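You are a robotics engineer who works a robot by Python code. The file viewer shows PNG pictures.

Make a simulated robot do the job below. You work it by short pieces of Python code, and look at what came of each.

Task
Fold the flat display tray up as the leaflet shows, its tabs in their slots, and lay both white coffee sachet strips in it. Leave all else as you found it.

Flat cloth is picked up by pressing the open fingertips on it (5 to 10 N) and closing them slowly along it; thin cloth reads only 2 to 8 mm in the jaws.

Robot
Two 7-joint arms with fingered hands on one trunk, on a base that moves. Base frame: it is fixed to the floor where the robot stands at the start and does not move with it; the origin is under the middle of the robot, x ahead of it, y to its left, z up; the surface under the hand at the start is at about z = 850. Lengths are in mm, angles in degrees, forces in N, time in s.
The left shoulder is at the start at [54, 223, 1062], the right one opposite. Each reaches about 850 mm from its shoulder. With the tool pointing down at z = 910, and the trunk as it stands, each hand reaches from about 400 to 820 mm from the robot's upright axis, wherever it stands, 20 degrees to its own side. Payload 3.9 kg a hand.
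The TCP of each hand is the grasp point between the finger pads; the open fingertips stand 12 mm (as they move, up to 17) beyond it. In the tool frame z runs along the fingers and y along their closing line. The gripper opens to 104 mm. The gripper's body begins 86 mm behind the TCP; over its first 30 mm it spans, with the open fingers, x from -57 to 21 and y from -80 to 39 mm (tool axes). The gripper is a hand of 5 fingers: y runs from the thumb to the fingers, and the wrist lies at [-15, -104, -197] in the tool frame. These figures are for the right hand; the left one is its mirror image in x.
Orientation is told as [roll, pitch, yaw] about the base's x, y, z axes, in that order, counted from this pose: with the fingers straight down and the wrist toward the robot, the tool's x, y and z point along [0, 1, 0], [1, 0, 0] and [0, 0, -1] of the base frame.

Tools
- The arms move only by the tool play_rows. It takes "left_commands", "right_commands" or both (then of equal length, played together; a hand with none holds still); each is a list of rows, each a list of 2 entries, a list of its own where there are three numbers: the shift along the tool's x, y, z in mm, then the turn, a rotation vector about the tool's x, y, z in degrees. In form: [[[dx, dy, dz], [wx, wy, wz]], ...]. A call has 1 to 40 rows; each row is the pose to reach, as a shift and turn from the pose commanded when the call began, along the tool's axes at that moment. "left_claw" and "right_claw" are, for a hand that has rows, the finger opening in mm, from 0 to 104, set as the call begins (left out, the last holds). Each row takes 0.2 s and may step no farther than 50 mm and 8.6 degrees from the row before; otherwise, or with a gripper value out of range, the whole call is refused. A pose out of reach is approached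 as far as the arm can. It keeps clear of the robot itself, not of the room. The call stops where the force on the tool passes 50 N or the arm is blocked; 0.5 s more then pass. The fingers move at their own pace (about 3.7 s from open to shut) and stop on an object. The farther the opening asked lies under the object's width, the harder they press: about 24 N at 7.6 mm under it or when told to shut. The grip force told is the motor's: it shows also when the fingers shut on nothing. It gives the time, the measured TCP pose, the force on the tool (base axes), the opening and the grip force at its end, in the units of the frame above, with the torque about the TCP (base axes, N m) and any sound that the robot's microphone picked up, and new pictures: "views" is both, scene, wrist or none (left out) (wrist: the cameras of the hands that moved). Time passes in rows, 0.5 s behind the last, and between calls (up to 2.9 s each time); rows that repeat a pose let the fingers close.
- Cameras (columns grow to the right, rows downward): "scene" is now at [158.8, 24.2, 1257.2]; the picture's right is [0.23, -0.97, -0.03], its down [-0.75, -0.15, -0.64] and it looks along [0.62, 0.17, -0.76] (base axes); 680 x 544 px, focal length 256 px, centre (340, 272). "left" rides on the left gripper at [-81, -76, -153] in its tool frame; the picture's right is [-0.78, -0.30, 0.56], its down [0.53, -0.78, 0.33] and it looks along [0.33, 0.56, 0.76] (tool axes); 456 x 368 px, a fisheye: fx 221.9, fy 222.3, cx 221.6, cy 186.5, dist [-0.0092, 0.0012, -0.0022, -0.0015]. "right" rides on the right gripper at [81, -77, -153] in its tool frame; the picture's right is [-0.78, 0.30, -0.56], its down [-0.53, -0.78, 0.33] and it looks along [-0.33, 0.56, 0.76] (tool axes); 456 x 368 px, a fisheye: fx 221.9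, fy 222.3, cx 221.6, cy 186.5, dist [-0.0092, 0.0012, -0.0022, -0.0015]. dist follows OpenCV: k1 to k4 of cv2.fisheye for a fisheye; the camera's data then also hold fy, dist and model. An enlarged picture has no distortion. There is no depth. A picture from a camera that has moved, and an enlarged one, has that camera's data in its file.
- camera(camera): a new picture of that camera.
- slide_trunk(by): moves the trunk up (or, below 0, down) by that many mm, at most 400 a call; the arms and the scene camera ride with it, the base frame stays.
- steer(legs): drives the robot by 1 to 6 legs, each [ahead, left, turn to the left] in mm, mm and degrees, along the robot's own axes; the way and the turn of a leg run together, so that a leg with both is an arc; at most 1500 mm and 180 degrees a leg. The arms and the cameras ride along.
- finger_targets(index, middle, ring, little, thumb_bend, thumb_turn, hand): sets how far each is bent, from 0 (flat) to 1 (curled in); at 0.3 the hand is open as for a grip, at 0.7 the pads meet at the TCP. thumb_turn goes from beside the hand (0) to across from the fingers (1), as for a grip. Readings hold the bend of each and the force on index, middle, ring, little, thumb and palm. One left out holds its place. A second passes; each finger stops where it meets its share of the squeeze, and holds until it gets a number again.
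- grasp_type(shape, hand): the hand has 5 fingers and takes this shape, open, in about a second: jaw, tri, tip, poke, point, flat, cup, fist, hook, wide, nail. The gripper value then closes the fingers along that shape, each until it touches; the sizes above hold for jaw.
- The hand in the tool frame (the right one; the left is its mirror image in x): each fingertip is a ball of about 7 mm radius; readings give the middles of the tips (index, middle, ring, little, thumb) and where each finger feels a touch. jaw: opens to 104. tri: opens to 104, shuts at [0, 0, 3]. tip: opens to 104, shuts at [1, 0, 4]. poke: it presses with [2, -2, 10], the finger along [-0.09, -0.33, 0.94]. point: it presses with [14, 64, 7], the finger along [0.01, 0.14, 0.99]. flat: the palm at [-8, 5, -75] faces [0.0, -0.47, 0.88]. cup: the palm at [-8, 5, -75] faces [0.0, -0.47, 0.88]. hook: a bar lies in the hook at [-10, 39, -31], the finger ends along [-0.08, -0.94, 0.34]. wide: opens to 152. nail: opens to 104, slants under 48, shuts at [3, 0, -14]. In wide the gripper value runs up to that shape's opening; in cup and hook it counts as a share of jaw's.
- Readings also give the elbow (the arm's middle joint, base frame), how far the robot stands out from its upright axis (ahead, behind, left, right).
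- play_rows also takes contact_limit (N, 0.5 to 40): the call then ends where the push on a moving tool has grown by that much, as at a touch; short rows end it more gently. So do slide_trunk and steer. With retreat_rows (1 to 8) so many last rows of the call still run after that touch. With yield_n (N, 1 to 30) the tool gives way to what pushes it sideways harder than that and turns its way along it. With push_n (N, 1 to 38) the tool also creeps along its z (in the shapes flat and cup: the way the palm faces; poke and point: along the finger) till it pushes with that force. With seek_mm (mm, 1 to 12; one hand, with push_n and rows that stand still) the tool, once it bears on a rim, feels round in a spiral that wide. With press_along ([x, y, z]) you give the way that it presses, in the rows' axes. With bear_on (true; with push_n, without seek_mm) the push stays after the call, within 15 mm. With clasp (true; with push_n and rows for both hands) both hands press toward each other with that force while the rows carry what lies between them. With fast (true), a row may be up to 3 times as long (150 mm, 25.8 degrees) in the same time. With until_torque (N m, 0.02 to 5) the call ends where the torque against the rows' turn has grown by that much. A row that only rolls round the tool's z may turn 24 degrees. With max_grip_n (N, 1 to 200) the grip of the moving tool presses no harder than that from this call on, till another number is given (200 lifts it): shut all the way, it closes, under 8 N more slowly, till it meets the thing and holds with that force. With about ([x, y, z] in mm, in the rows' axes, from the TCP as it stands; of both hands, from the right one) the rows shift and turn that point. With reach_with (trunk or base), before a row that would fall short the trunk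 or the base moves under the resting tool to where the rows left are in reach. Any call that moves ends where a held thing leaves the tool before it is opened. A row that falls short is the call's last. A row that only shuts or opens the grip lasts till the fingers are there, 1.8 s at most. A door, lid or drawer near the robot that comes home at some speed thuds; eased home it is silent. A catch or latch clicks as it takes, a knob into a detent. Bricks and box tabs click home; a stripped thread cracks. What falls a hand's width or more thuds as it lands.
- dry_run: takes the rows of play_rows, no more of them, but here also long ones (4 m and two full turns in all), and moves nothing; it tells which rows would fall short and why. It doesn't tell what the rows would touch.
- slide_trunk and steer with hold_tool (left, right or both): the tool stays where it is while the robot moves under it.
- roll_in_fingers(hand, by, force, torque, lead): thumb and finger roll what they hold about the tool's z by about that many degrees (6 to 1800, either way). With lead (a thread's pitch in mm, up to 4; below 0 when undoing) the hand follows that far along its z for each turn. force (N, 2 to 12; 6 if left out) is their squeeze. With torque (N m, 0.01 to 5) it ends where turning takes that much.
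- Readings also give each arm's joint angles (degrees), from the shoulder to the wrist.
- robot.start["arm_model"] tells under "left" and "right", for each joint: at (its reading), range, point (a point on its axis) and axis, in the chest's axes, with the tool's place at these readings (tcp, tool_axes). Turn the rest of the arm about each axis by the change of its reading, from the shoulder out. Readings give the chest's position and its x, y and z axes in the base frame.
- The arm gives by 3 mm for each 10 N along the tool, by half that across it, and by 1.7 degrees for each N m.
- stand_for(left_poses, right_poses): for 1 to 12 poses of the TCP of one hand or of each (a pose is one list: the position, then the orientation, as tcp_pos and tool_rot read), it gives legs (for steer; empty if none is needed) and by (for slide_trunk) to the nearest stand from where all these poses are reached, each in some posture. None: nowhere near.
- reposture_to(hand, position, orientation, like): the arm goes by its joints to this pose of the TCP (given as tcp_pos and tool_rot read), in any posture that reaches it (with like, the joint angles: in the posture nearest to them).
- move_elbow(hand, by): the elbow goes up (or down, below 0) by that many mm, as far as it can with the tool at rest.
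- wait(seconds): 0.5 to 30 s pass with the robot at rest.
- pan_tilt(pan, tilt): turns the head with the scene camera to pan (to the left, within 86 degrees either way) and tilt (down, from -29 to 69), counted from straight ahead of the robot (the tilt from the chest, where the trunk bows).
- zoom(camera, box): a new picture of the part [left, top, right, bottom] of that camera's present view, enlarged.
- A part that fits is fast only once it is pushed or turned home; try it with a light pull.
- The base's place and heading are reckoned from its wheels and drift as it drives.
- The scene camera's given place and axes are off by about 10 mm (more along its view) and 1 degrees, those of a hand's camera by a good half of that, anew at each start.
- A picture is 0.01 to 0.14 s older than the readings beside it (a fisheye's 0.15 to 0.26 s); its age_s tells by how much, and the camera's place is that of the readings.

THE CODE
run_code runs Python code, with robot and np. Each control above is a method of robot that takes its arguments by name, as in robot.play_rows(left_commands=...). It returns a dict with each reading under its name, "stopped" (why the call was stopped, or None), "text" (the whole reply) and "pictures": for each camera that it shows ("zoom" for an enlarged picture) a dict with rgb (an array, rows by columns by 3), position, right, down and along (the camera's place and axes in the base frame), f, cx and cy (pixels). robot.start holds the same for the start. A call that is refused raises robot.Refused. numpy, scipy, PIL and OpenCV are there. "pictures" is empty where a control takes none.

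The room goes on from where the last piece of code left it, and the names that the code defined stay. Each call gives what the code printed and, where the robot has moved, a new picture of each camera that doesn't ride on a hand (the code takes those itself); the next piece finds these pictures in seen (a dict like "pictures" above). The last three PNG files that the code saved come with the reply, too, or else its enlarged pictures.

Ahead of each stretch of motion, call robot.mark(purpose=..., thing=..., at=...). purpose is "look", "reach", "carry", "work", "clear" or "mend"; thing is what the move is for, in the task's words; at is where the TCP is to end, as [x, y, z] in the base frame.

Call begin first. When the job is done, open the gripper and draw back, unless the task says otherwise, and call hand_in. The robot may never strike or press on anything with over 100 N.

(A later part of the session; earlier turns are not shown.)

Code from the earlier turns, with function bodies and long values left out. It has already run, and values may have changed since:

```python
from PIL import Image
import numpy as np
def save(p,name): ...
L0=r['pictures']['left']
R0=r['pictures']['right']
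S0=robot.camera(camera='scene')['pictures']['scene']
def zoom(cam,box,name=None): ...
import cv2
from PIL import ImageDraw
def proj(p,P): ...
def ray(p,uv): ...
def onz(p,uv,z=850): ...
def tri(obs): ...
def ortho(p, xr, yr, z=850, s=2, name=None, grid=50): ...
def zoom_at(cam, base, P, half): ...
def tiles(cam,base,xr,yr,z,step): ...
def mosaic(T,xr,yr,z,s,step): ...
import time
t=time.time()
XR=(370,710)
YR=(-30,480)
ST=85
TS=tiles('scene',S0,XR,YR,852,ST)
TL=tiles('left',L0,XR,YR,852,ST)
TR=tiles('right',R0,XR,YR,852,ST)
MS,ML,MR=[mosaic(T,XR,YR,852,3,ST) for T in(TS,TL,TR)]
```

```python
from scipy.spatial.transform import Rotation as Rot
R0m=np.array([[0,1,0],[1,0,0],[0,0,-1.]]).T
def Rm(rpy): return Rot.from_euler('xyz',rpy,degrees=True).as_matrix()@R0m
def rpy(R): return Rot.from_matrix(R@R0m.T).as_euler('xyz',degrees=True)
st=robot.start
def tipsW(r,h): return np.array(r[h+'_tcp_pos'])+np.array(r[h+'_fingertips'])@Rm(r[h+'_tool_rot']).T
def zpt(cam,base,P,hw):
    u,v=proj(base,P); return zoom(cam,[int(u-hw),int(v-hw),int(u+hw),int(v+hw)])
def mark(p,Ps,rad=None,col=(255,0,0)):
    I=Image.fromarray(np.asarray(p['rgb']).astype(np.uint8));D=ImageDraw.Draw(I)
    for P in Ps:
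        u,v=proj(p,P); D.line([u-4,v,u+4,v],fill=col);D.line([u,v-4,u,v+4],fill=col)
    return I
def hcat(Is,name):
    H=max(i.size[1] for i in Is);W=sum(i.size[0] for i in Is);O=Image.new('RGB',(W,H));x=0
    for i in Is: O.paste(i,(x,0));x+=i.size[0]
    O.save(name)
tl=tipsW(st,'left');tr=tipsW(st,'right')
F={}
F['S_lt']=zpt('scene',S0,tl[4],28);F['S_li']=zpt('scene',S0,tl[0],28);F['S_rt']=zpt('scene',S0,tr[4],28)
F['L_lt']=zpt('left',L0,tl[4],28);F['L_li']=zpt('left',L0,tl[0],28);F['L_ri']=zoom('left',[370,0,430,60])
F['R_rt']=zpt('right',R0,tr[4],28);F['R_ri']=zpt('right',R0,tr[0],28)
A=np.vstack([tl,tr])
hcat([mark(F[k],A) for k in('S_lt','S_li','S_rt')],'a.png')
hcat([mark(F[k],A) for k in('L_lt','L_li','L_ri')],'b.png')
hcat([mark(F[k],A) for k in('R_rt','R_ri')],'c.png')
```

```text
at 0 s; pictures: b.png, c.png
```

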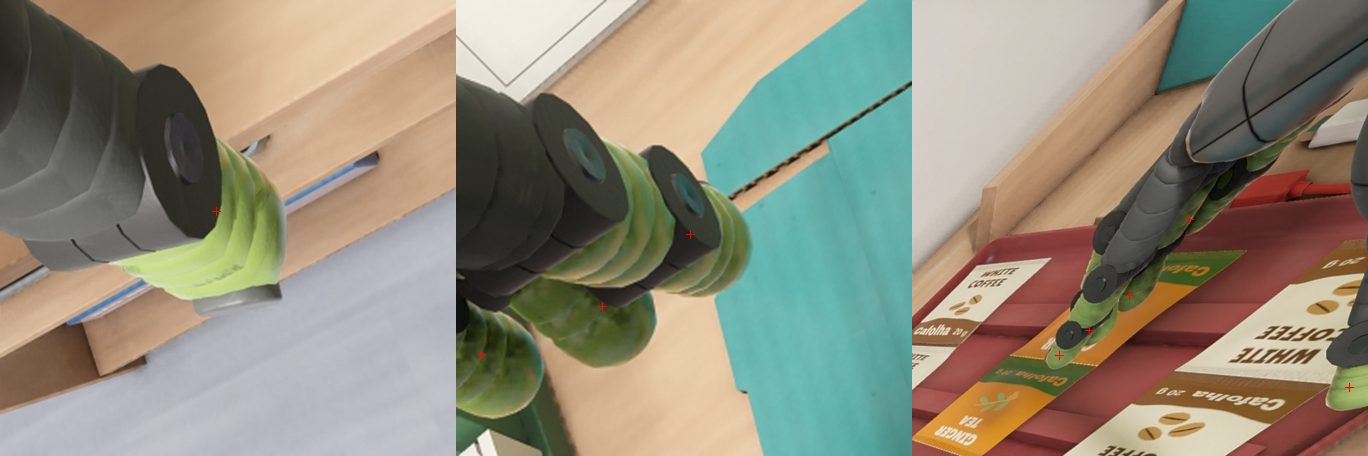

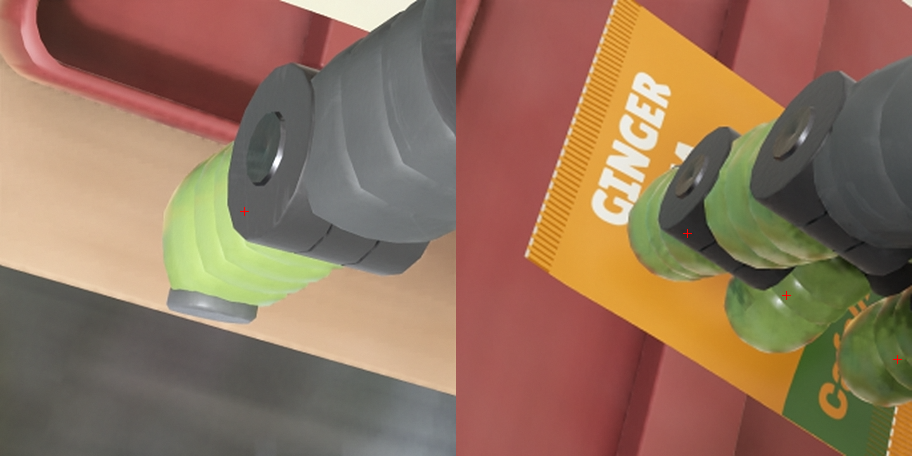

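```python
for k,n in zip(('S_lt','S_li','S_rt'),'abc'): mark(F[k],A).save(n+'.png')
```

```text
at 0 s; pictures: a.png, b.png, c.png
```

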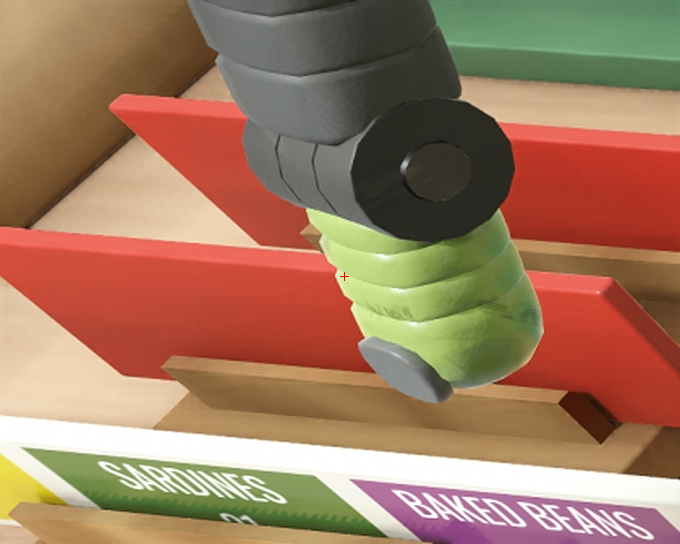

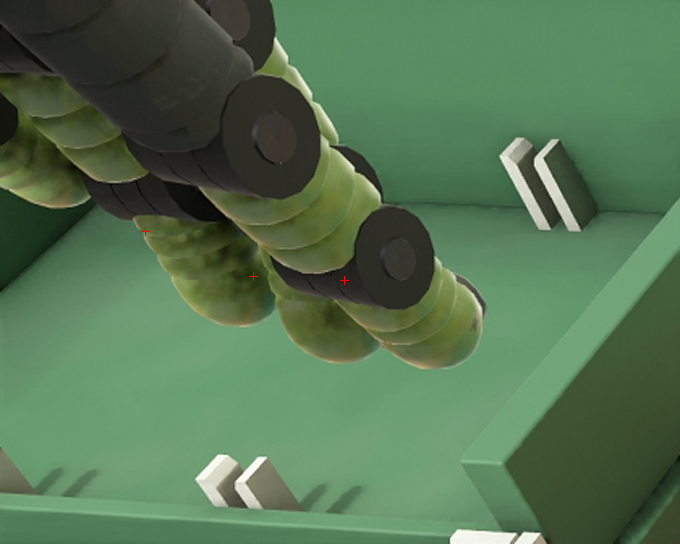

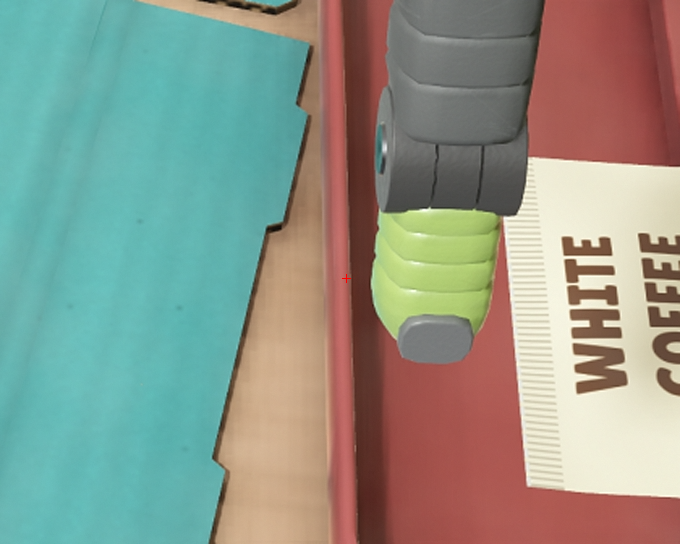

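```python
from scipy.optimize import least_squares
def m2w(uv): return np.array([710-uv[1]/3,480-uv[0]/3,852.])
feat={ # scene,left,right mosaic pixels
'sLB':[(473.5,511),(430,512),(420.5,508.5)],
'sLF':[(452.5,795.5),(405.5,797),None],
'sRB':[(1154.5,559),(1119.5,569.5),(1111,568)],
'sRF':[(1132,844.5),(1095.5,855),(1086.5,853)],
'hTL':[(556,88),(515,90),(509,89)],
'hTR':[(1138,127),(1104,139),(1099,140)],
'hL':[(492,144),(451,145),(443,142)],
'hR':[(1193,191),(1159,204),(1152,204)],
'eRroot':[(1185,316),(1151,329),(1143,326)],
'eRtip':[(1435,382),(1402,397),(1394,395)],
'eLtip':[(228,298),(180,295),(171,291)],
'fRB':[(1442,468),(1409,484),(1400,482)],
'fRF':[(1402,974),(1366,987),(1359,986)],
'fLF':[(171,882),(117,883),None],
'fLB':[(207,383),None,(149,376)],
}
cams=[S0,L0,R0]
tipobs=[(0,'S_lt',(462,320),'l',4),(0,'S_li',(425,312),'l',0),(0,'S_li',(330,308),'l',1),(0,'S_li',(225,272),'l',2),(0,'S_rt',(433,292),'r',4),
(1,'L_lt',(225,235),'l',4),(1,'L_li',(700-456,243),'l',0),(1,'L_li',(605-456,318),'l',1),(1,'L_li',(490-456,368),'l',2),(1,'L_ri',(146,356),'r',0),(1,'L_ri',(440,389),'r',4),
(2,'R_rt',(224,235),'r',4),(2,'R_ri',(678-456,230),'r',0),(2,'R_ri',(775-456,300),'r',1),(2,'R_ri',(890-456,357),'r',2)]
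def corr(p,c):
    q=dict(p); M=np.stack([p['right'],p['down'],p['along']],1)
    q['position']=p['position']+M@c[:3]; M2=M@Rot.from_rotvec(np.radians(c[3:6])).as_matrix()
    q['right'],q['down'],q['along']=M2.T; return q
names=list(feat)
def resid(v):
    C=v[:18].reshape(3,6); z=v[18]; XY=v[19:].reshape(-1,2); out=[]
    for n,xy in zip(names,XY):
        for i in range(3):
            if feat[n][i] is None: continue
            uv=proj(cams[i],m2w(feat[n][i]))
            out+=list((onz(corr(cams[i],C[i]),uv,z)[:2]-xy)/0.3)
    for i,k,uv,h,j in tipobs:
        q=corr(F[k],C[i]);d=ray(q,uv);P=(tl if h=='l' else tr)[j]-q['position']
        out+=list((P-d*(P@d))/(1.5 if j==4 else 1.0))
    out+=list(C[0]/[8,8,12,.8,.8,.8])+list(C[1]/[4,4,6,.45,.45,.45])+list(C[2]/[4,4,6,.45,.45,.45])+[(z-852)/5]
    return np.array(out)
v0=np.r_[np.zeros(18),852,np.array([m2w(feat[n][0])[:2] for n in names]).ravel()]
sol=least_squares(resid,v0); v=sol.x
CAL=dict(zip(('scene','left','right'),v[:18].reshape(3,6)))
np.set_printoptions(precision=2,suppress=True,linewidth=150)
print(CAL,v[18],np.sqrt(np.mean(sol.fun**2)))
cov=np.linalg.inv(sol.jac.T@sol.jac);print(np.sqrt(np.diag(cov))[:23])
FP=dict(zip(names,v[19:].reshape(-1,2)))
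c0=np.mean([FP[k] for k in('sLB','sLF','sRB','sRF')],0)
bv=FP['sLB']+FP['sLF']-FP['sRB']-FP['sRF'];yaw0=np.degrees(np.arctan2(-bv[0],bv[1]));print(c0,yaw0)
cs,sn=np.cos(np.radians(yaw0)),np.sin(np.radians(yaw0))
for n in names:
    d=FP[n]-c0;print(n,FP[n],np.array([d[0]*cs+d[1]*sn,-d[0]*sn+d[1]*cs]))
```

```text
{'scene': array([-8.  , -3.24, -0.86, -0.22, -0.53,  0.64]), 'left': array([-0.7 , -1.78,  1.04, -0.03, -0.01,  0.05]), 'right': array([0.78, 1.3 , 1.21, 0.22, 0.15, 0.01])} 853.3839950654097 0.4691593261367115
[1.49 0.99 0.88 0.12 0.16 0.09 0.82 0.79 0.97 0.16 0.15 0.09 0.73 0.7  0.96 0.15 0.16 0.12 1.68 1.6  0.91 1.17 0.92]
[483.27 226.11] -4.797688492561489
sLB [540.28 336.58] [ 47.57 114.85]
sLF [445.48 344.62] [-47.57 114.94]
sRB [520.99 107.65] [  47.49 -114.89]
sRF [426.33 115.59] [ -47.49 -114.9 ]
hTL [680.25 307.95] [189.45  98.03]
hTR [663.71 112.42] [189.32 -98.2 ]
hL [662.21 329.55] [169.66 118.05]
hR [642.27  94.38] [ 169.46 -117.97]
eRroot [601.16  97.18] [ 128.26 -118.62]
eRtip [578.3   13.95] [ 112.45 -203.47]
eLtip [612.48 419.52] [112.58 203.54]
fRB [549.57  11.75] [  83.99 -208.06]
fRF [382.42  25.57] [ -83.72 -208.27]
fLF [417.26 440.65] [-83.72 208.27]
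fLB [584.24 426.77] [ 83.83 208.4 ]
at 0 s; pictures: none, as the robot has not moved
```

```python
_zoom=zoom
def cz(cam,box,name=None):
    return corr(_zoom(cam,[int(round(b)) for b in box],name),CAL[cam])
def cam(c,name=None):
    p=corr(robot.camera(camera=c)['pictures'][c],CAL[c])
    if name: save(p,name)
    return p
S0c,L0c,R0c=corr(S0,CAL['scene']),corr(L0,CAL['left']),corr(R0,CAL['right'])
B={'c':c0.copy(),'yaw':yaw0,'z':851.0}
def Rz(a): return Rot.from_euler('z',a,degrees=True).as_matrix()
def W(p): return np.asarray(p,float)@Rz(B['yaw']).T+np.r_[B['c'],B['z']]
def Lc(P): return (np.asarray(P,float)-np.r_[B['c'],B['z']])@Rz(B['yaw'])
def orthoL(p,ar,br,h=2,s=4,grid=10,lab=2):
    H=int((ar[1]-ar[0])*s);Wd=int((br[1]-br[0])*s)
    xs=ar[1]-(np.arange(H)+.5)/s; ys=br[1]-(np.arange(Wd)+.5)/s
    X,Y=np.meshgrid(xs,ys,indexing='ij')
    uv=proj(p,W(np.stack([X,Y,np.full_like(X,h)],-1))).astype(np.float32)
    im=cv2.remap(np.asarray(p['rgb']).astype(np.uint8),uv[...,0]-.5,uv[...,1]-.5,cv2.INTER_CUBIC)
    I=Image.fromarray(im);D=ImageDraw.Draw(I)
    if grid:
        for x in range(int(np.ceil(ar[0]/grid))*grid,int(ar[1]),grid):
            for y in range(int(np.ceil(br[0]/grid))*grid,int(br[1]),grid):
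                u=(br[1]-y)*s;v=(ar[1]-x)*s
                D.line([u-2,v,u+2,v],fill=(255,0,0));D.line([u,v-2,u,v+2],fill=(255,0,0))
            if x%(grid*lab)==0: D.text((2,(ar[1]-x)*s),str(x),fill=(0,0,255))
        for y in range(int(np.ceil(br[0]/grid))*grid,int(br[1]),grid):
            if y%(grid*lab)==0: D.text(((br[1]-y)*s,2),str(y),fill=(0,0,255))
    return I
def zbox(c,base,Ps,m=3):
    uv=proj(base,np.array(Ps,float)); lo=uv.min(0)-m; hi=uv.max(0)+m
    H,Wd=base['rgb'].shape[:2]
    return cz(c,[max(0,lo[0]),max(0,lo[1]),min(Wd,hi[0]),min(H,hi[1])])
def zl(c,base,ar,br,hr=(0,2)):
    return zbox(c,base,[W([a,b,h]) for a in ar for b in br for h in hr])
p=zl('scene',S0c,(-125,-55),(-220,-105)); orthoL(p,(-125,-55),(-220,-105),2.3,9,10,1).save('a.png')
p=zl('scene',S0c,(55,135),(-220,-105)); orthoL(p,(55,135),(-220,-105),2.3,9,10,1).save('b.png')
orthoL(S0c,(-250,350),(-560,500),0,1.2,50,1).save('c.png')
```

```text
at 0 s; pictures: a.png, b.png, c.png
```

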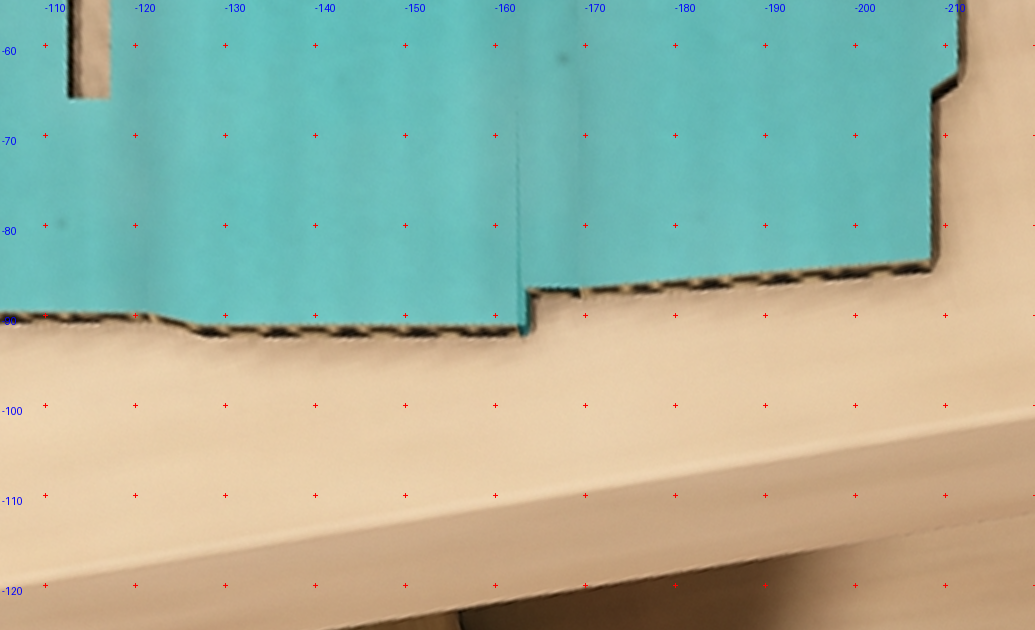

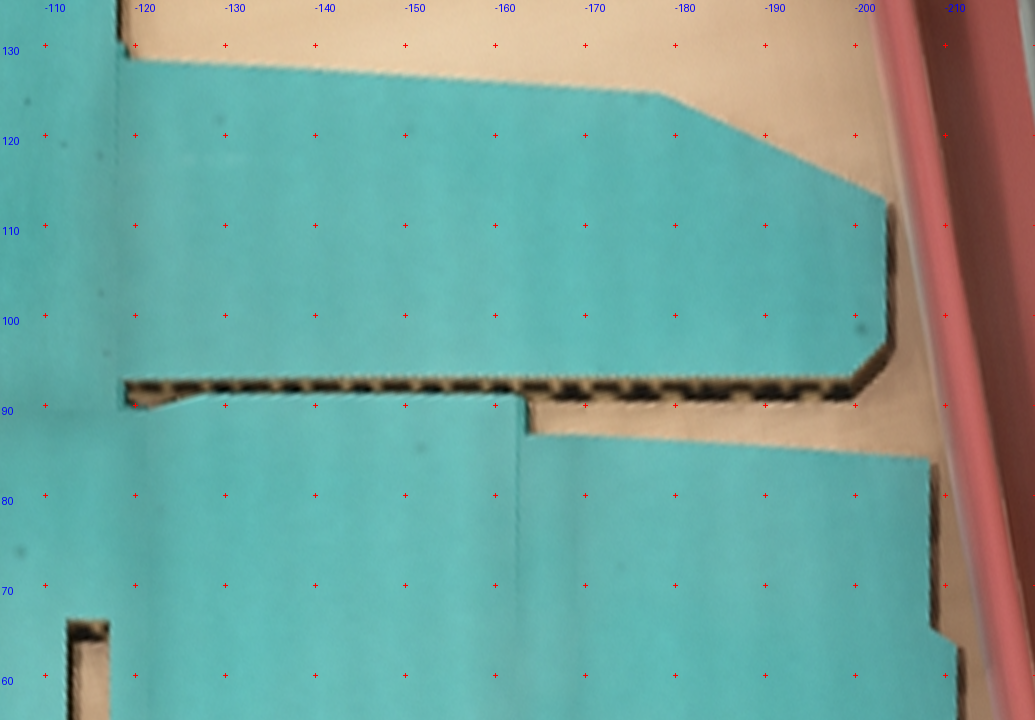

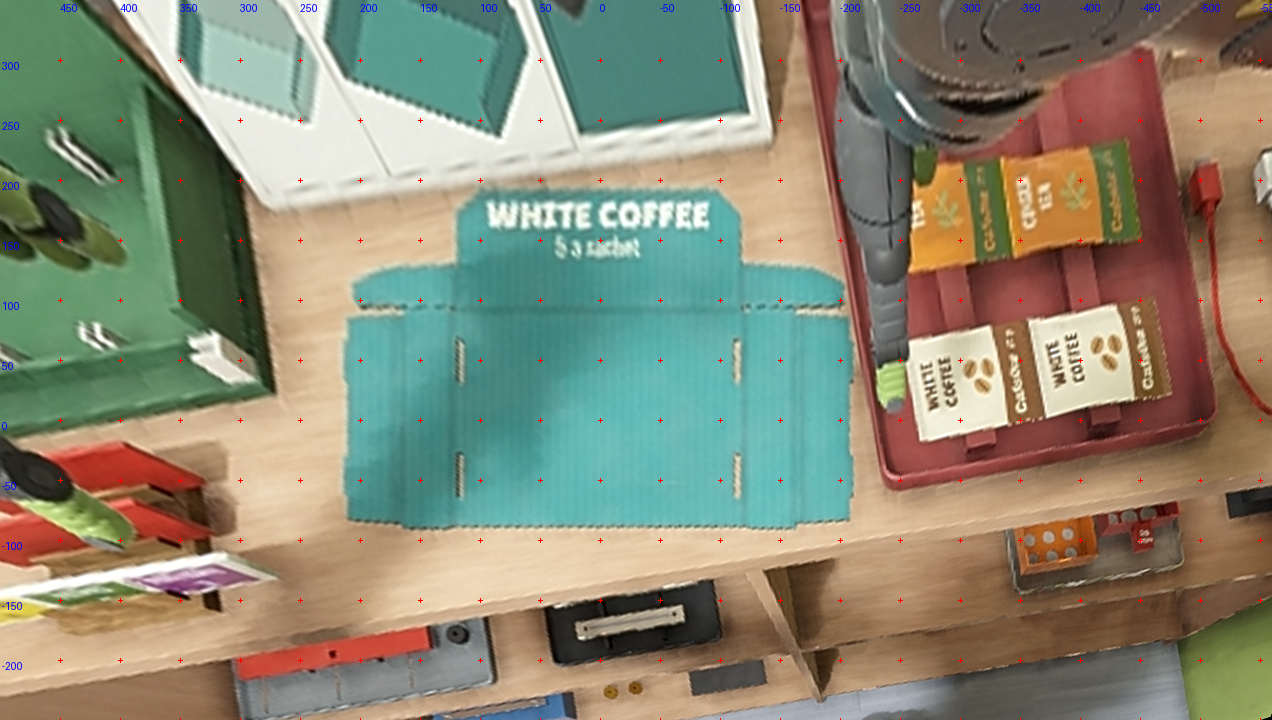

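```python
Fc={k:corr(p,CAL[{'S':'scene','L':'left','R':'right'}[k[0]]]) for k,p in F.items()}
def toTool(r,h,P): return (np.asarray(P)-np.array(r[h+'_tcp_pos']))@Rm(r[h+'_tool_rot'])
for n,o in {'PIP':[('S_li',(272,138)),('L_li',(129,155))],'DIP':[('S_li',(397,259)),('L_li',(232,195))],'tIP':[('S_lt',(437,171)),('L_lt',(185,148))],'tnail':[('S_lt',(402,372)),('L_lt',(238,305))]}.items():
    X,res=tri([(Fc[k],uv) for k,uv in o]);print(n,toTool(st,'left',X),res)
for n,o in {'rPIP':[('L_ri',(188,284)),('R_ri',(337,131))],'rDIP':[('L_ri',(158,334)),('R_ri',(236,178))],'rnail':[('S_rt',(435,342)),('R_rt',(211,310))],'rtIP':[('S_rt',(381,148)),('R_rt',(265,148))]}.items():
    X,res=tri([(Fc[k],uv) for k,uv in o]);print(n,toTool(st,'right',X),res)
# leaflet corners
print('leaflet TL',Lc(tri([(S0c,(221,70)),(L0c,(107,72))])[0]), 'BL',Lc(onz(S0c,(232,202),851)),'BR',Lc(onz(S0c,(385,213),851)))
Za=cz('scene',[0,80,230,290],'a.png');Zb=cz('left',[60,0,330,200],'b.png');Zc=cz('left',[80,230,230,368],'c.png')
```

```text
PIP [-16.2   43.41 -36.19] [np.float64(0.5817924705264177), np.float64(0.5817924705265162)]
DIP [-13.99  52.47 -11.93] [np.float64(0.4948081800641653), np.float64(0.4948081800643319)]
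tIP [ -9.02 -53.46 -17.9 ] [np.float64(0.2629694280834432), np.float64(0.262969428083523)]
tnail [  2.32 -67.18   3.58] [np.float64(0.08841604520968936), np.float64(0.08841604520982839)]
rPIP [ 17.59  40.93 -38.98] [np.float64(0.22505147268102965), np.float64(0.22505147268096934)]
rDIP [ 15.46  49.1  -15.65] [np.float64(0.3140057888650717), np.float64(0.3140057888649277)]
rnail [ -1.14 -68.25   1.77] [np.float64(0.055491786585992055), np.float64(0.05549178658601742)]
rtIP [ 10.1  -54.61 -19.72] [np.float64(0.06438426392169026), np.float64(0.0643842639217866)]
leaflet TL [274.67 249.13 278.5 ] BL [173.72 274.25   0.  ] BR [ 229.74 -146.47    0.  ]
at 0 s; pictures: a.png, b.png, c.png
```

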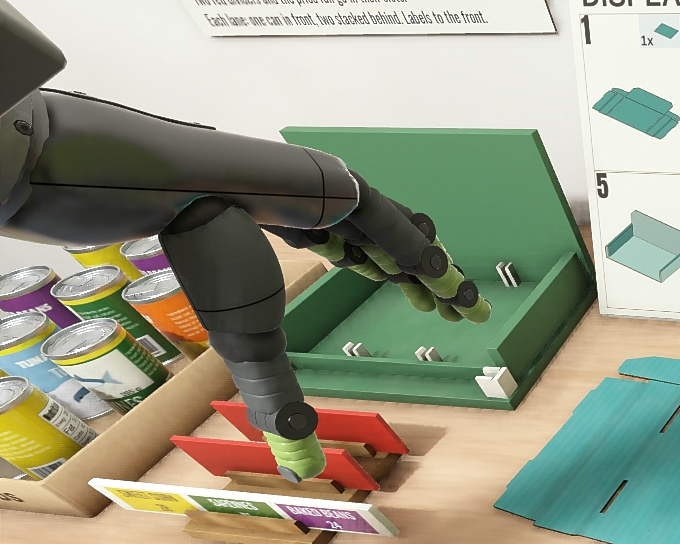

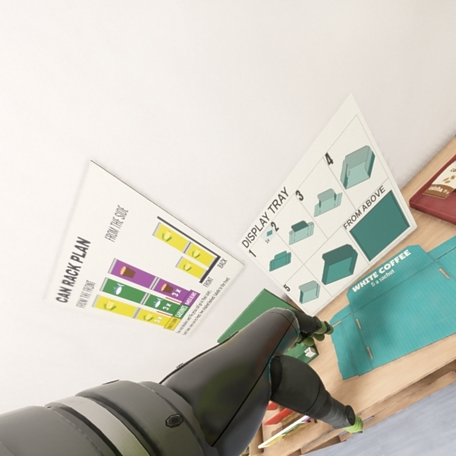

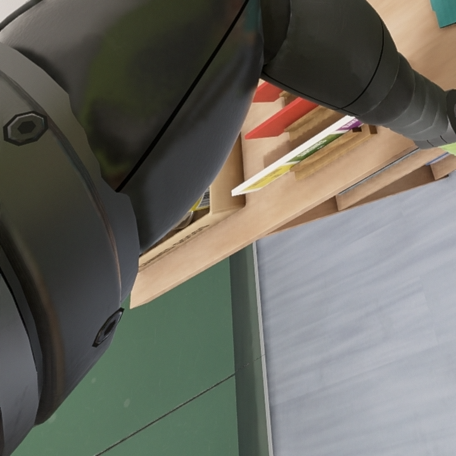

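```python
AM=robot.start['arm_model']
def chestT(r): return np.array(r['chest position']),np.array(r['chest axes']).T
def fk(h,q,ch):
    m=AM[h];R=np.eye(3);t=np.zeros(3);pts=[]
    for i in range(7):
        ax=np.array(m['axis'][i]);ax/=np.linalg.norm(ax);p=np.array(m['point'][i])
        pts.append(R@p+t)
        Ri=Rot.from_rotvec(ax*np.radians(q[i]-m['at'][i])).as_matrix()
        t=t+R@(p-Ri@p);R=R@Ri
    P=R@np.array(m['tcp'])+t;Rt=R@np.array(m['tool_axes']).T
    return ch[0]+ch[1]@P,ch[1]@Rt,ch[0]+np.array(pts)@ch[1].T
def ik(h,P,R,ch,q0,wm=0.02):
    rg=np.array(AM[h]['range']);mid=rg.mean(1);hw=(rg[:,1]-rg[:,0])/2
    def f(q):
        p,r,_=fk(h,q,ch)
        return np.r_[p-P,3*np.degrees(Rot.from_matrix(r@R.T).as_rotvec()),0.004*(q-q0),1.0*((q-mid)/hw)**5]
    s=least_squares(f,np.clip(q0,rg[:,0]+.1,rg[:,1]-.1),bounds=(rg[:,0],rg[:,1]))
    return s.x,np.linalg.norm(s.fun[:6])
ch0=chestT(st)
print(fk('left',st['left_joint angles'],ch0)[:2], st['left_tcp_pos'])
def ori(yaw,tilt=0,side=0,local=True):
    # tilt>0: tool z leans toward the fingers' side (thumb lower); side: turn about tool y
    return Rz(yaw+(B['yaw'] if local else 0))@Rot.from_euler('x',side,degrees=True).as_matrix()@Rot.from_euler('y',-tilt,degrees=True).as_matrix()@R0m
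poses={'left':[((-20,30,14),(-90,0)),((-20,30,14),(-60,0)),((100,180,25),(0,0)),((40,80,25),(-60,0)),((-60,235,15),(-90,20)),((0,150,80),(-90,0)),((0,118,25),(-90,0))],
'right':[((165,-80,15),(0,-15)),((165,-80,15),(0,-30)),((0,-80,90),(0,-15)),((100,-180,25),(0,0)),((-20,-30,14),(90,0)),((-75,-235,15),(90,20)),((0,-150,80),(90,0)),((0,-118,25),(90,0)),((50,-360,20),(10,0)),((310,-320,20),(10,0))]}
for dy,dz in((0,0),(0,100),(200,0),(200,100)):
    ch=(ch0[0]+[0,dy,dz],ch0[1]);print('---',dy,dz)
    for h in poses:
        for p,o in poses[h]:
            q,e=ik(h,W(p),ori(*o),ch,np.array(st[h+'_joint angles']))
            print(h,p,o,q.round(),round(e,1),fk(h,q,ch)[2][3].round())
print(onz(S0c,(360,447),250),onz(S0c,(360,447),150))
print(tri([(S0c,(300,503)),(L0c,(390,299)),(R0c,(33,316))]))
```

```text
(array([ 352.04,  334.58, 1059.83]), array([[-0.,  1., -0.],
       [ 1.,  0., -0.],
       [-0., -0., -1.]])) [353.8, 337.1, 1059.4]
--- 0 0
left (-20, 30, 14) (-90, 0) [ 73.  58. -54.  94. 110. -87. -61.] 0.0 [226. 492. 991.]
left (-20, 30, 14) (-60, 0) [ 58.  62. -38. 107.  95. -77. -29.] 0.0 [188. 506. 967.]
left (100, 180, 25) (0, 0) [ 67.  59. -42.  87.  64. -73.  14.] 0.0 [216. 495. 980.]
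left (40, 80, 25) (-60, 0) [ 69.  57. -44.  88.  98. -81. -41.] 0.0 [224. 491. 981.]
left (-60, 235, 15) (-90, 20) [  80.   68.  -68.   51.  136. -108. -103.] 0.0 [ 190.  518. 1023.]
left (0, 150, 80) (-90, 0) [ 97.  62. -75.  71. 122. -98. -79.] 0.0 [ 224.  503. 1063.]
left (0, 118, 25) (-90, 0) [ 83.  61. -63.  78. 116. -93. -76.] 0.0 [ 223.  501. 1022.]
right (165, -80, 15) (0, -15) [ 101.  -23.  -90.   20. -105.   75. -130.] 7.2 [ 346.  -77. 1073.]
right (165, -80, 15) (0, -30) [ 101.  -23.  -90.   14.  -94.   78. -137.] 34.1 [ 346.  -77. 1074.]
right (0, -80, 90) (0, -15) [118.  -8. -96.  74. -92.  86. -93.] 0.0 [ 358. -160. 1165.]
right (100, -180, 25) (0, 0) [ 109.    9. -101.   88. -117.   78.  -91.] 0.0 [ 375. -255. 1115.]
right (-20, -30, 14) (90, 0) [ 107.    0. -100.   85.  -90.   43. -172.] 25.1 [ 378. -205. 1105.]
right (-75, -235, 15) (90, 20) [ 132.   32. -141.  121. -141.  -12. -125.] 0.0 [ 299. -387. 1204.]
right (0, -150, 80) (90, 0) [ 109.   20.  -91.  102.  -90.   54. -172.] 37.4 [ 362. -319. 1116.]
right (0, -118, 25) (90, 0) [ 111.   14. -103.   98.  -90.   41. -172.] 32.0 [ 369. -286. 1125.]
right (50, -360, 20) (10, 0) [ 104.   46.  -94.  119. -123.   75. -106.] 0.0 [ 294. -445. 1081.]
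right (310, -320, 20) (10, 0) [ 100.    8.  -93.   33. -101.   55. -156.] 0.0 [ 380. -251. 1069.]
--- 0 100
left (-20, 30, 14) (-90, 0) [ 57.  55. -48.  92. 102. -82. -68.] 0.0 [ 213.  481. 1038.]
left (-20, 30, 14) (-60, 0) [ 42.  58. -34. 105.  86. -70. -36.] 0.0 [ 168.  494. 1018.]
left (100, 180, 25) (0, 0) [ 53.  55. -37.  85.  57. -63.  12.] 0.0 [ 202.  485. 1033.]
left (40, 80, 25) (-60, 0) [ 53.  53. -37.  86.  90. -75. -48.] 0.0 [ 209.  478. 1027.]
left (-60, 235, 15) (-90, 20) [  66.   61.  -60.   42.  130. -105. -114.] 0.0 [ 204.  501. 1076.]
left (0, 150, 80) (-90, 0) [ 77.  61. -62.  72. 114. -92. -84.] 0.0 [ 218.  501. 1106.]
left (0, 118, 25) (-90, 0) [ 65.  58. -54.  76. 108. -88. -83.] 0.0 [ 217.  491. 1067.]
right (165, -80, 15) (0, -15) [  90.  -23.  -90.   19. -113.   67. -128.] 10.0 [ 343.  -77. 1118.]
right (165, -80, 15) (0, -30) [  91.  -23.  -90.   13. -100.   69. -136.] 36.5 [ 344.  -77. 1123.]
right (0, -80, 90) (0, -15) [ 104.   -7.  -97.   77. -105.   84.  -89.] 0.0 [ 374. -161. 1190.]
right (100, -180, 25) (0, 0) [  98.    8. -106.   85. -128.   73.  -86.] 0.0 [ 380. -248. 1154.]
right (-20, -30, 14) (90, 0) [ 104.   -4. -116.   81.  -90.   27. -172.] 21.7 [ 378. -181. 1184.]
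right (-75, -235, 15) (90, 20) [ 110.   34. -134.  115. -140.   -7. -141.] 0.0 [ 328. -397. 1205.]
right (0, -150, 80) (90, 0) [ 115.   16. -116.  102.  -90.   28. -172.] 30.2 [ 363. -296. 1242.]
right (0, -118, 25) (90, 0) [ 111.    8. -123.   94.  -90.   21. -172.] 25.5 [ 374. -250. 1223.]
right (50, -360, 20) (10, 0) [  91.   45.  -99.  117. -138.   69. -101.] 0.0 [ 297. -440. 1127.]
right (310, -320, 20) (10, 0) [  91.    5.  -95.   27. -102.   46. -157.] 0.0 [ 378. -234. 1117.]
--- 200 0
left (-20, 30, 14) (-90, 0) [ 76.  34. -59.  99.  95. -80. -36.] 0.0 [318. 590. 964.]
left (-20, 30, 14) (-60, 0) [ 73.  37. -57. 112.  75. -75.   1.] 0.0 [301. 608. 953.]
left (100, 180, 25) (0, 0) [ 81.  43. -63.  98.  53. -80.  44.] 0.0 [295. 633. 993.]
left (40, 80, 25) (-60, 0) [ 75.  37. -54.  97.  82. -76. -14.] 0.0 [305. 609. 965.]
left (-60, 235, 15) (-90, 20) [ 51.  58. -30.  91. 122. -89. -70.] 0.0 [186. 697. 940.]
left (0, 150, 80) (-90, 0) [ 87.  46. -60.  90. 111. -88. -50.] 0.0 [ 290.  646. 1023.]
left (0, 118, 25) (-90, 0) [ 78.  42. -58.  93. 103. -84. -48.] 0.0 [294. 631. 983.]
right (165, -80, 15) (0, -15) [ 103.   15.  -93.   63. -104.   77. -125.] 0.0 [ 374.  -90. 1083.]
right (165, -80, 15) (0, -30) [ 102.    4.  -91.   36.  -91.   86. -143.] 0.0 [ 381.  -25. 1079.]
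right (0, -80, 90) (0, -15) [120.  27. -98. 105. -93.  84. -97.] 0.0 [ 335. -154. 1167.]
right (100, -180, 25) (0, 0) [ 105.   42.  -96.  106. -121.   75. -106.] 0.0 [ 308. -228. 1087.]
right (-20, -30, 14) (90, 0) [ 123.   28. -121.  113.  -90.   28. -172.] 39.2 [ 327. -163. 1177.]
right (-75, -235, 15) (90, 20) [ 139.   70. -147.  138. -115.   16. -172.] 86.4 [ 156. -328. 1127.]
right (0, -150, 80) (90, 0) [ 151.   36. -147.  125.  -90.   13. -172.] 75.3 [ 230. -208. 1267.]
right (0, -118, 25) (90, 0) [ 142.   30. -147.  121.  -92.    8. -172.] 58.0 [ 274. -177. 1250.]
right (50, -360, 20) (10, 0) [  98.   76.  -88.  115. -112.   61. -141.] 0.0 [ 153. -336. 1061.]
right (310, -320, 20) (10, 0) [ 101.   29.  -97.   38.  -90.   50. -172.] 10.0 [ 350. -163. 1073.]
--- 200 100
left (-20, 30, 14) (-90, 0) [ 63.  32. -57.  96.  86. -76. -43.] 0.0 [ 292.  582. 1003.]
left (-20, 30, 14) (-60, 0) [ 58.  36. -56. 109.  65. -69.  -6.] 0.0 [268. 601. 990.]
left (100, 180, 25) (0, 0) [ 63.  40. -56.  96.  40. -73.  42.] 0.0 [ 273.  620. 1020.]
left (40, 80, 25) (-60, 0) [ 61.  35. -51.  95.  73. -70. -20.] 0.0 [ 279.  600. 1004.]
left (-60, 235, 15) (-90, 20) [ 40.  54. -29.  86. 115. -86. -81.] 0.0 [174. 681. 999.]
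left (0, 150, 80) (-90, 0) [ 72.  45. -55.  91. 101. -83. -55.] 0.0 [ 274.  643. 1061.]
left (0, 118, 25) (-90, 0) [ 64.  40. -54.  90.  94. -79. -55.] 0.0 [ 275.  622. 1024.]
right (165, -80, 15) (0, -15) [  93.   14.  -95.   62. -111.   69. -123.] 0.0 [ 373.  -85. 1127.]
right (165, -80, 15) (0, -30) [  92.    3.  -90.   33.  -98.   78. -144.] 0.0 [ 379.  -18. 1122.]
right (0, -80, 90) (0, -15) [ 106.   27.  -99.  108. -108.   81.  -93.] 0.0 [ 351. -156. 1196.]
right (100, -180, 25) (0, 0) [  94.   41. -101.  103. -134.   67. -100.] 0.0 [ 313. -223. 1139.]
right (-20, -30, 14) (90, 0) [ 124.   12. -147.  100. -164.  -14.  -97.] 6.3 [ 352.  -79. 1285.]
right (-75, -235, 15) (90, 20) [ 113.   63. -147.  107. -164.  -36. -136.] 39.9 [ 211. -310. 1184.]
right (0, -150, 80) (90, 0) [ 135.   35. -147.  120. -101.   10. -172.] 55.2 [ 282. -204. 1312.]
right (0, -118, 25) (90, 0) [ 127.   28. -147.  113. -101.    4. -172.] 41.1 [ 320. -169. 1284.]
right (50, -360, 20) (10, 0) [  86.   74.  -93.  112. -126.   49. -133.] 0.0 [ 160. -333. 1137.]
right (310, -320, 20) (10, 0) [  92.   27.  -99.   35.  -90.   40. -172.] 12.0 [ 352. -152. 1124.]
[257.23  38.06 250.  ] [266.97  38.63 150.  ]
(array([ 86.68, 182.57, 300.16]), [np.float64(4.201998218407045), np.float64(2.4665228232496883), np.float64(4.262898986537057)])
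at 0 s; pictures: none, as the robot has not moved
```

```python
robot.mark(purpose='reach',thing='flat display tray',at=[437,199,990])
r=robot.steer(legs=[[0,200,0]]);print(r['text']);last=r
```

```text
t: 2.1
left_tcp_pos: [355.2, 531.9, 1058.0]
left_tool_rot: [-0.1, 0.2, -0.2]
left_wrist_force: [-0.5, -0.8, 0.4]
left_torque: [-0.04, 0.0, 0.02]
left_finger_gap: 103.7
left_grasp_force: 0.0
left_shape: jaw
left_bend: [0.3, 0.3, 0.3, 0.3, 0.3, 0.97]
left_finger forces: [0.1, 0.1, 0.0, 0.1, 0.0, 0.1]
left_fingertips: [[-5.4, 58.3, 2.7], [10.9, 58.3, 3.9], [28.3, 60.1, -0.5], [42.7, 56.9, -19.1], [0.1, -59.8, 2.1]]
left_joint angles: [74.1, 73.7, -12.3, 130.0, 89.7, -112.2, 45.8]
left_elbow: [153.4, 733.6, 1038.1]
right_tcp_pos: [436.2, 193.4, 990.1]
right_tool_rot: [-0.2, 0.1, -0.2]
right_wrist_force: [-0.6, 0.5, -0.7]
right_torque: [-0.02, -0.01, -0.01]
right_finger_gap: 103.7
right_grasp_force: 0.1
right_shape: jaw
right_bend: [0.3, 0.3, 0.3, 0.3, 0.3, 0.97]
right_finger forces: [0.1, 0.0, 0.0, 0.0, 0.0, 0.1]
right_fingertips: [[6.3, 57.1, 2.9], [-10.9, 59.5, 3.8], [-28.1, 58.8, 0.2], [-43.1, 57.5, -19.2], [0.1, -58.6, 2.0]]
right_joint angles: [105.2, 18.0, -71.6, 116.1, -113.6, 108.9, -90.7]
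right_elbow: [369.9, -111.9, 1104.3]
trunk travel left (down, up): [-185.0, 206.0]
robot x, y, heading: [2.1, 196.6, -0.2]
stands out: [513.0, 420.0, 616.0, 369.0]
chest position: [14.3, 198.8, 1067.5]
chest axes: [[0.9882, -0.0031, -0.1528], [0.0028, 1.0, -0.0025], [0.1528, 0.002, 0.9882]]
head pan, tilt: [13.4, 41.3]
at 2 s; pictures: scene
```

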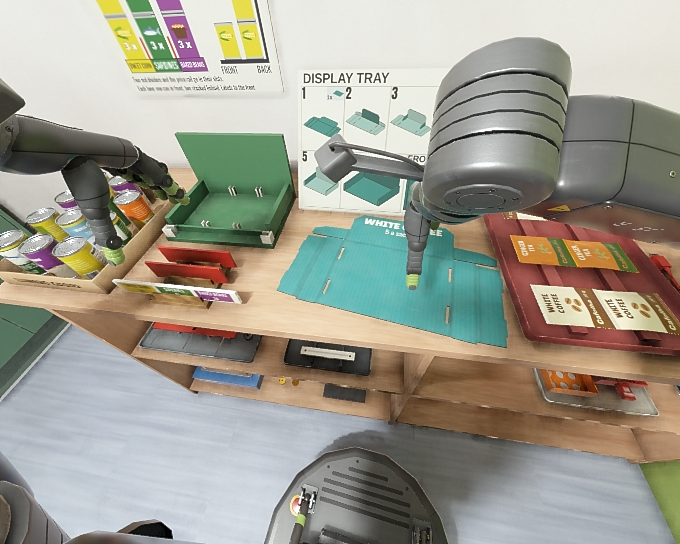

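```python
robot.mark(purpose='reach',thing='back wall of the display tray',at=[650,130,870])
r=robot.grasp_type(shape='nail',hand='right');last=r
print({k:r[k] for k in r if k.startswith('right_') })
TH=2.5
def model(hd=0,er=0,el=0,wr=(0,0,0),wl=(0,0,0),off=TH/2):
    # outlines on the surface 'off' above the mid-plane (printed side); local coords
    out={};zc=TH/2
    out['base']=np.array([[-89.7,-121.5],[89.7,-121.5],[89.7,121.5],[-89.7,121.5]]);out['base']=np.c_[out['base'],np.full(4,zc+off)]
    for s in(-1,1):
        for t in(-1,1):
            out['slot%d%d'%(s,t)]=np.array([[t*29.3,s*112.6,TH],[t*65.8,s*112.6,TH],[t*65.8,s*117.2,TH],[t*29.3,s*117.2,TH]])
    t=np.radians(hd);u=np.array([np.cos(t),0,np.sin(t)]);n=np.array([-np.sin(t),0,np.cos(t)]);o=np.array([89.7,0,zc]);eb=np.array([0,1.,0])
    out['hd']=np.array([o+u*r+eb*b+n*off for r,b in[(0,-118),(79.9,-118),(99.7,-98.1),(99.7,98.1),(79.9,118),(0,118)]])
    for s,e in((-1,er),(1,el)):
        e=np.radians(e);d=s*eb*np.cos(e)+n*np.sin(e);ne=-s*eb*np.sin(e)+n*np.cos(e)
        out['ear%d'%s]=np.array([o+eb*s*118.3+u*r+d*l+ne*off for r,l in[(3,0),(3.3,81.3),(7,85.2),(22.8,85.2),(34.8,60),(38.6,0)]])
    for s,w in((-1,wr),(1,wl)):
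        p=np.array([0,s*121.5,zc]);ang=0;ea=np.array([1.,0,0])
        polys=[[(-89.7,0),(-91.2,5),(-91.2,41),(91.2,41),(91.2,5),(89.7,0)],[(-87,0),(-87,6.5),(87,6.5),(87,0)],[(-87,0),(-83.8,39.2),(-65.3,39.2),(-63,42.2),(-32,42.2),(-29.8,39.2),(29.8,39.2),(32,42.2),(63,42.2),(65.3,39.2),(83.8,39.2),(87,0)]]
        for i,(pl,ln) in enumerate(zip(polys,(41,6.5,0))):
            ang+=np.radians(w[i]);d=np.array([0,s*np.cos(ang),np.sin(ang)]);nn=np.array([0,-s*np.sin(ang),np.cos(ang)])
            out['w%d_%d'%(s,i)]=np.array([p+ea*a+d*l+nn*off for a,l in pl]);p=p+d*ln
    return out
def overlay(p,M,name=None,pts=(),col=(255,0,0),keys=None):
    im=np.ascontiguousarray(np.asarray(p['rgb']).astype(np.uint8)).copy()
    for k,P in M.items():
        if keys and not any(k.startswith(x) for x in keys): continue
        Q=np.vstack([np.linspace(P[i],P[(i+1)%len(P)],8) for i in range(len(P))])
        uv=proj(p,W(Q))-.5
        if np.abs(uv).max()>2e4: continue
        cv2.polylines(im,[np.round(uv*16).astype(np.int32)],False,col,1,cv2.LINE_AA,4)
    for P in pts:
        u,v=proj(p,P); cv2.drawMarker(im,(int(round(u)),int(round(v))),(255,255,0),cv2.MARKER_CROSS,8,1)
    I=Image.fromarray(im)
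    if name: I.save(name)
    return I
S1=cam('scene')
p1=zl('scene',S1,(-95,130),(100,215));overlay(p1,model(),'a.png')
p2=zl('scene',S1,(-95,130),(-215,-100));overlay(p2,model(),'b.png')
L1=cam('left');tr=tipsW(r,'right')
pl=zbox('left',L1,[tr[0]+[20,0,-20],tr[4]+[-20,0,-20],tr[0]+[20,0,110],tr[4]+[-20,0,110]]);overlay(pl,{},'c.png',tr)
```

```text
{'right_tcp_pos': [436.9, 193.2, 990.8], 'right_tool_rot': [-0.1, 0.1, -0.2], 'right_wrist_force': [-0.6, 0.0, 1.1], 'right_torque': [-0.02, 0.05, 0.01], 'right_finger_gap': 97.7, 'right_grasp_force': 0.0, 'right_shape': 'nail', 'right_bend': [0.31, 0.9, 0.92, 0.92, 0.3, 0.97], 'right_finger forces': [0.0, 0.0, 0.0, 0.0, 0.0, 0.0], 'right_fingertips': [[-0.6, 58.2, 2.3], [-9.5, -3.8, -42.6], [-25.6, -8.1, -49.6], [-37.7, -10.7, -56.5], [0.1, -58.6, 2.0]], 'right_joint angles': [105.2, 18.0, -71.6, 116.1, -113.6, 108.9, -90.6], 'right_elbow': [369.9, -111.9, 1104.3]}
at 5 s; pictures: scene, a.png, b.png, c.png
```

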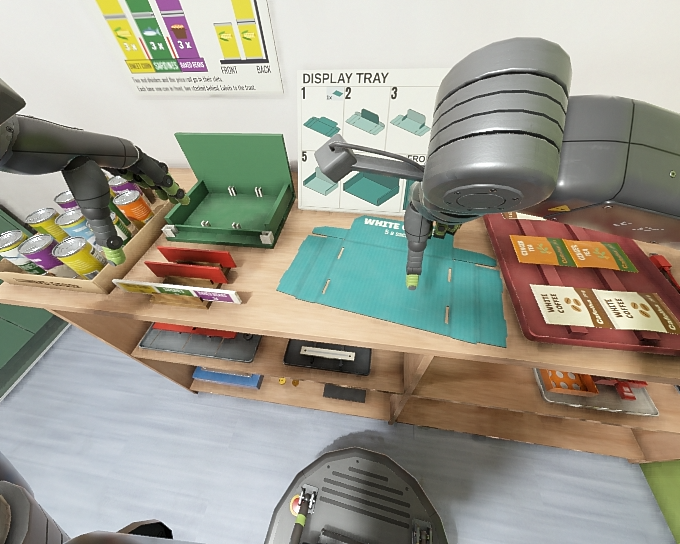

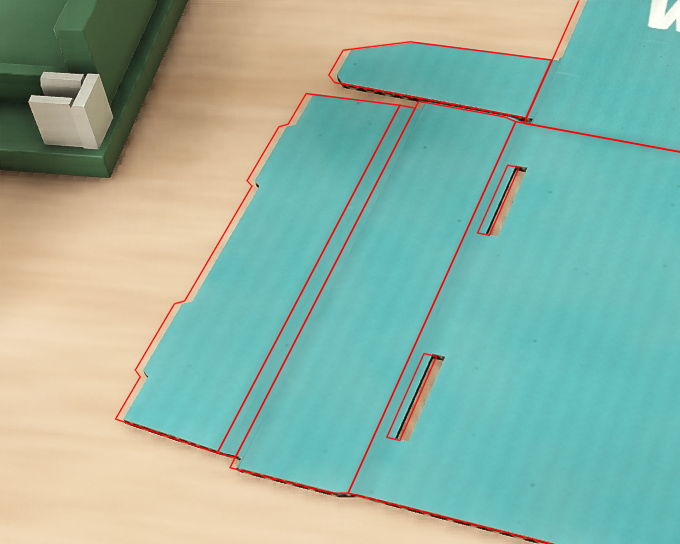

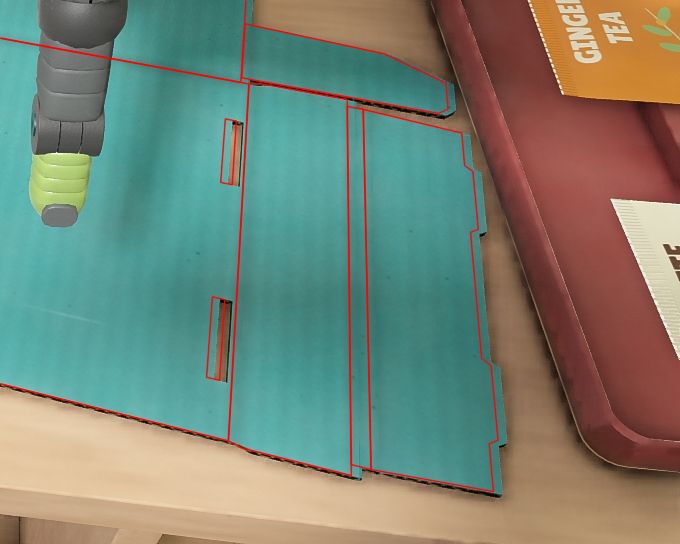

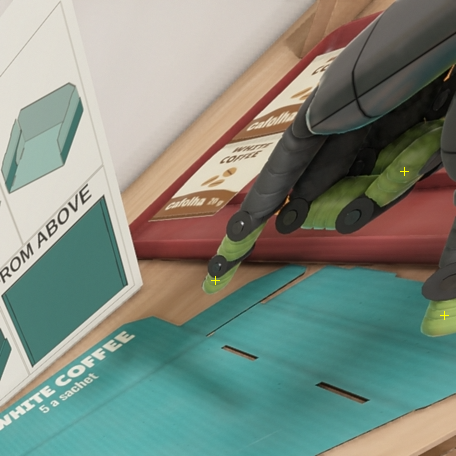

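```python
def fitB(obs,setz=False):
    # obs: (pic,uv,local point)
    def f(v):
        o=[]
        for p,uv,Pl in obs:
            P=Rz(v[2])@np.array(Pl,float)+[v[0],v[1],v[3] if setz else B['z']];d=ray(p,uv);e=P-p['position'];o+=list(e-d*(e@d))
        return np.array(o)
    s=least_squares(f,np.r_[B['c'],B['yaw'],B['z']]);print('fit',s.x,'rms',np.sqrt(np.mean(s.fun**2)));return s.x
def setB(v): B['c']=v[:2].copy();B['yaw']=v[2]
obs=[(p1,(507,201),(47.55,114.9,TH)),(p1,(421,397),(-47.55,114.9,TH)),(p2,(235,153),(47.55,-114.9,TH)),(p2,(225,339.5),(-47.55,-114.9,TH)),(p1,(125,420),(-83.8,208.2,TH)),(p2,(502,493),(-83.8,-208.2,TH))]
fitB(obs,True);v=fitB(obs)
Bold=dict(B);setB(v)
def carry(p):
    q=dict(p);Rr=Rz(B['yaw']-Bold['yaw'])
    q['position']=Rr@(p['position']-np.r_[Bold['c'],0])+np.r_[B['c'],0]
    for k in('right','down','along'): q[k]=Rr@p[k]
    return q
S0n,L0n,R0n,Zan=carry(S0c),carry(L0c),carry(R0c),carry(Za)
Zd=cz('scene',[90,110,320,320],'a.png')
Ze=cz('scene',[480,200,680,360],'b.png')
ch=chestT(last);q0=np.array(last['right_joint angles'])
for P,o in(((120,-80,90),(0,-10)),((50,-60,120),(0,0)),((0,-100,140),(45,0)),((-20,-60,140),(90,0))):
  for like in([60,30,-55,90,60,-80,30],[100,20,-90,90,70,-80,60]):
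    q1,e=ik('right',W(P),ori(*o),ch,np.array(like,float));print(P,o,q1.round(),e)
    print(np.array([Lc(fk('right',q0+(q1-q0)*t,ch)[0]) for t in np.linspace(0,1,7)]).round().tolist())
```

```text
fit [483.6  223.01  -4.83 850.38] rms 0.15243595572644505
fit [483.21 223.01  -4.83 851.  ] rms 0.20040190103315914
(120, -80, 90) (0, -10) [109.  21. -89.  81.  74. -84.  65.] 0.0010780906278119674
[[-45.0, -37.0, 141.0], [-141.0, 69.0, 150.0], [-157.0, 145.0, 263.0], [-33.0, 163.0, 354.0], [128.0, 108.0, 320.0], [190.0, 10.0, 193.0], [120.0, -80.0, 90.0]]
(120, -80, 90) (0, -10) [113.  21. -95.  81.  79. -80.  66.] 0.0006645065370894335
[[-45.0, -37.0, 141.0], [-142.0, 65.0, 145.0], [-160.0, 143.0, 250.0], [-40.0, 168.0, 336.0], [120.0, 116.0, 304.0], [185.0, 15.0, 186.0], [120.0, -80.0, 90.0]]
(50, -60, 120) (0, 0) [118.  23. -94. 103.  71. -86.  85.] 0.001391961370695846
[[-45.0, -37.0, 141.0], [-156.0, 64.0, 148.0], [-204.0, 133.0, 248.0], [-122.0, 164.0, 337.0], [13.0, 138.0, 319.0], [86.0, 55.0, 217.0], [50.0, -60.0, 120.0]]
(50, -60, 120) (0, 0) [122.  23. -98. 103.  74. -83.  86.] 0.0008878700588098641
[[-45.0, -37.0, 141.0], [-157.0, 61.0, 144.0], [-206.0, 131.0, 239.0], [-128.0, 166.0, 323.0], [5.0, 143.0, 308.0], [81.0, 58.0, 211.0], [50.0, -60.0, 120.0]]
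(0, -100, 140) (45, 0) [102.  40. -69. 113.  81. -79.  34.] 0.0005715512941231516
[[-45.0, -37.0, 141.0], [-163.0, 47.0, 157.0], [-217.0, 94.0, 284.0], [-131.0, 95.0, 401.0], [14.0, 55.0, 388.0], [75.0, -14.0, 260.0], [0.0, -100.0, 140.0]]
(0, -100, 140) (45, 0) [110.  42. -80. 113.  85. -72.  35.] 0.0002554860809671274
[[-45.0, -37.0, 141.0], [-161.0, 39.0, 149.0], [-217.0, 88.0, 263.0], [-140.0, 101.0, 375.0], [1.0, 66.0, 370.0], [68.0, -9.0, 253.0], [0.0, -100.0, 140.0]]
(-20, -60, 140) (90, 0) [ 95.  31. -62.  99. 102. -81. -16.] 0.0009472148739274506
[[-45.0, -37.0, 141.0], [-174.0, 52.0, 163.0], [-219.0, 100.0, 315.0], [-98.0, 98.0, 440.0], [67.0, 62.0, 397.0], [100.0, 12.0, 238.0], [-20.0, -60.0, 140.0]]
(-20, -60, 140) (90, 0) [100.  33. -69.  99. 106. -76. -17.] 0.0009748194275554399
[[-45.0, -37.0, 141.0], [-174.0, 46.0, 158.0], [-221.0, 97.0, 303.0], [-104.0, 103.0, 426.0], [61.0, 69.0, 388.0], [98.0, 13.0, 235.0], [-20.0, -60.0, 140.0]]
at 7 s; pictures: a.png, b.png
```

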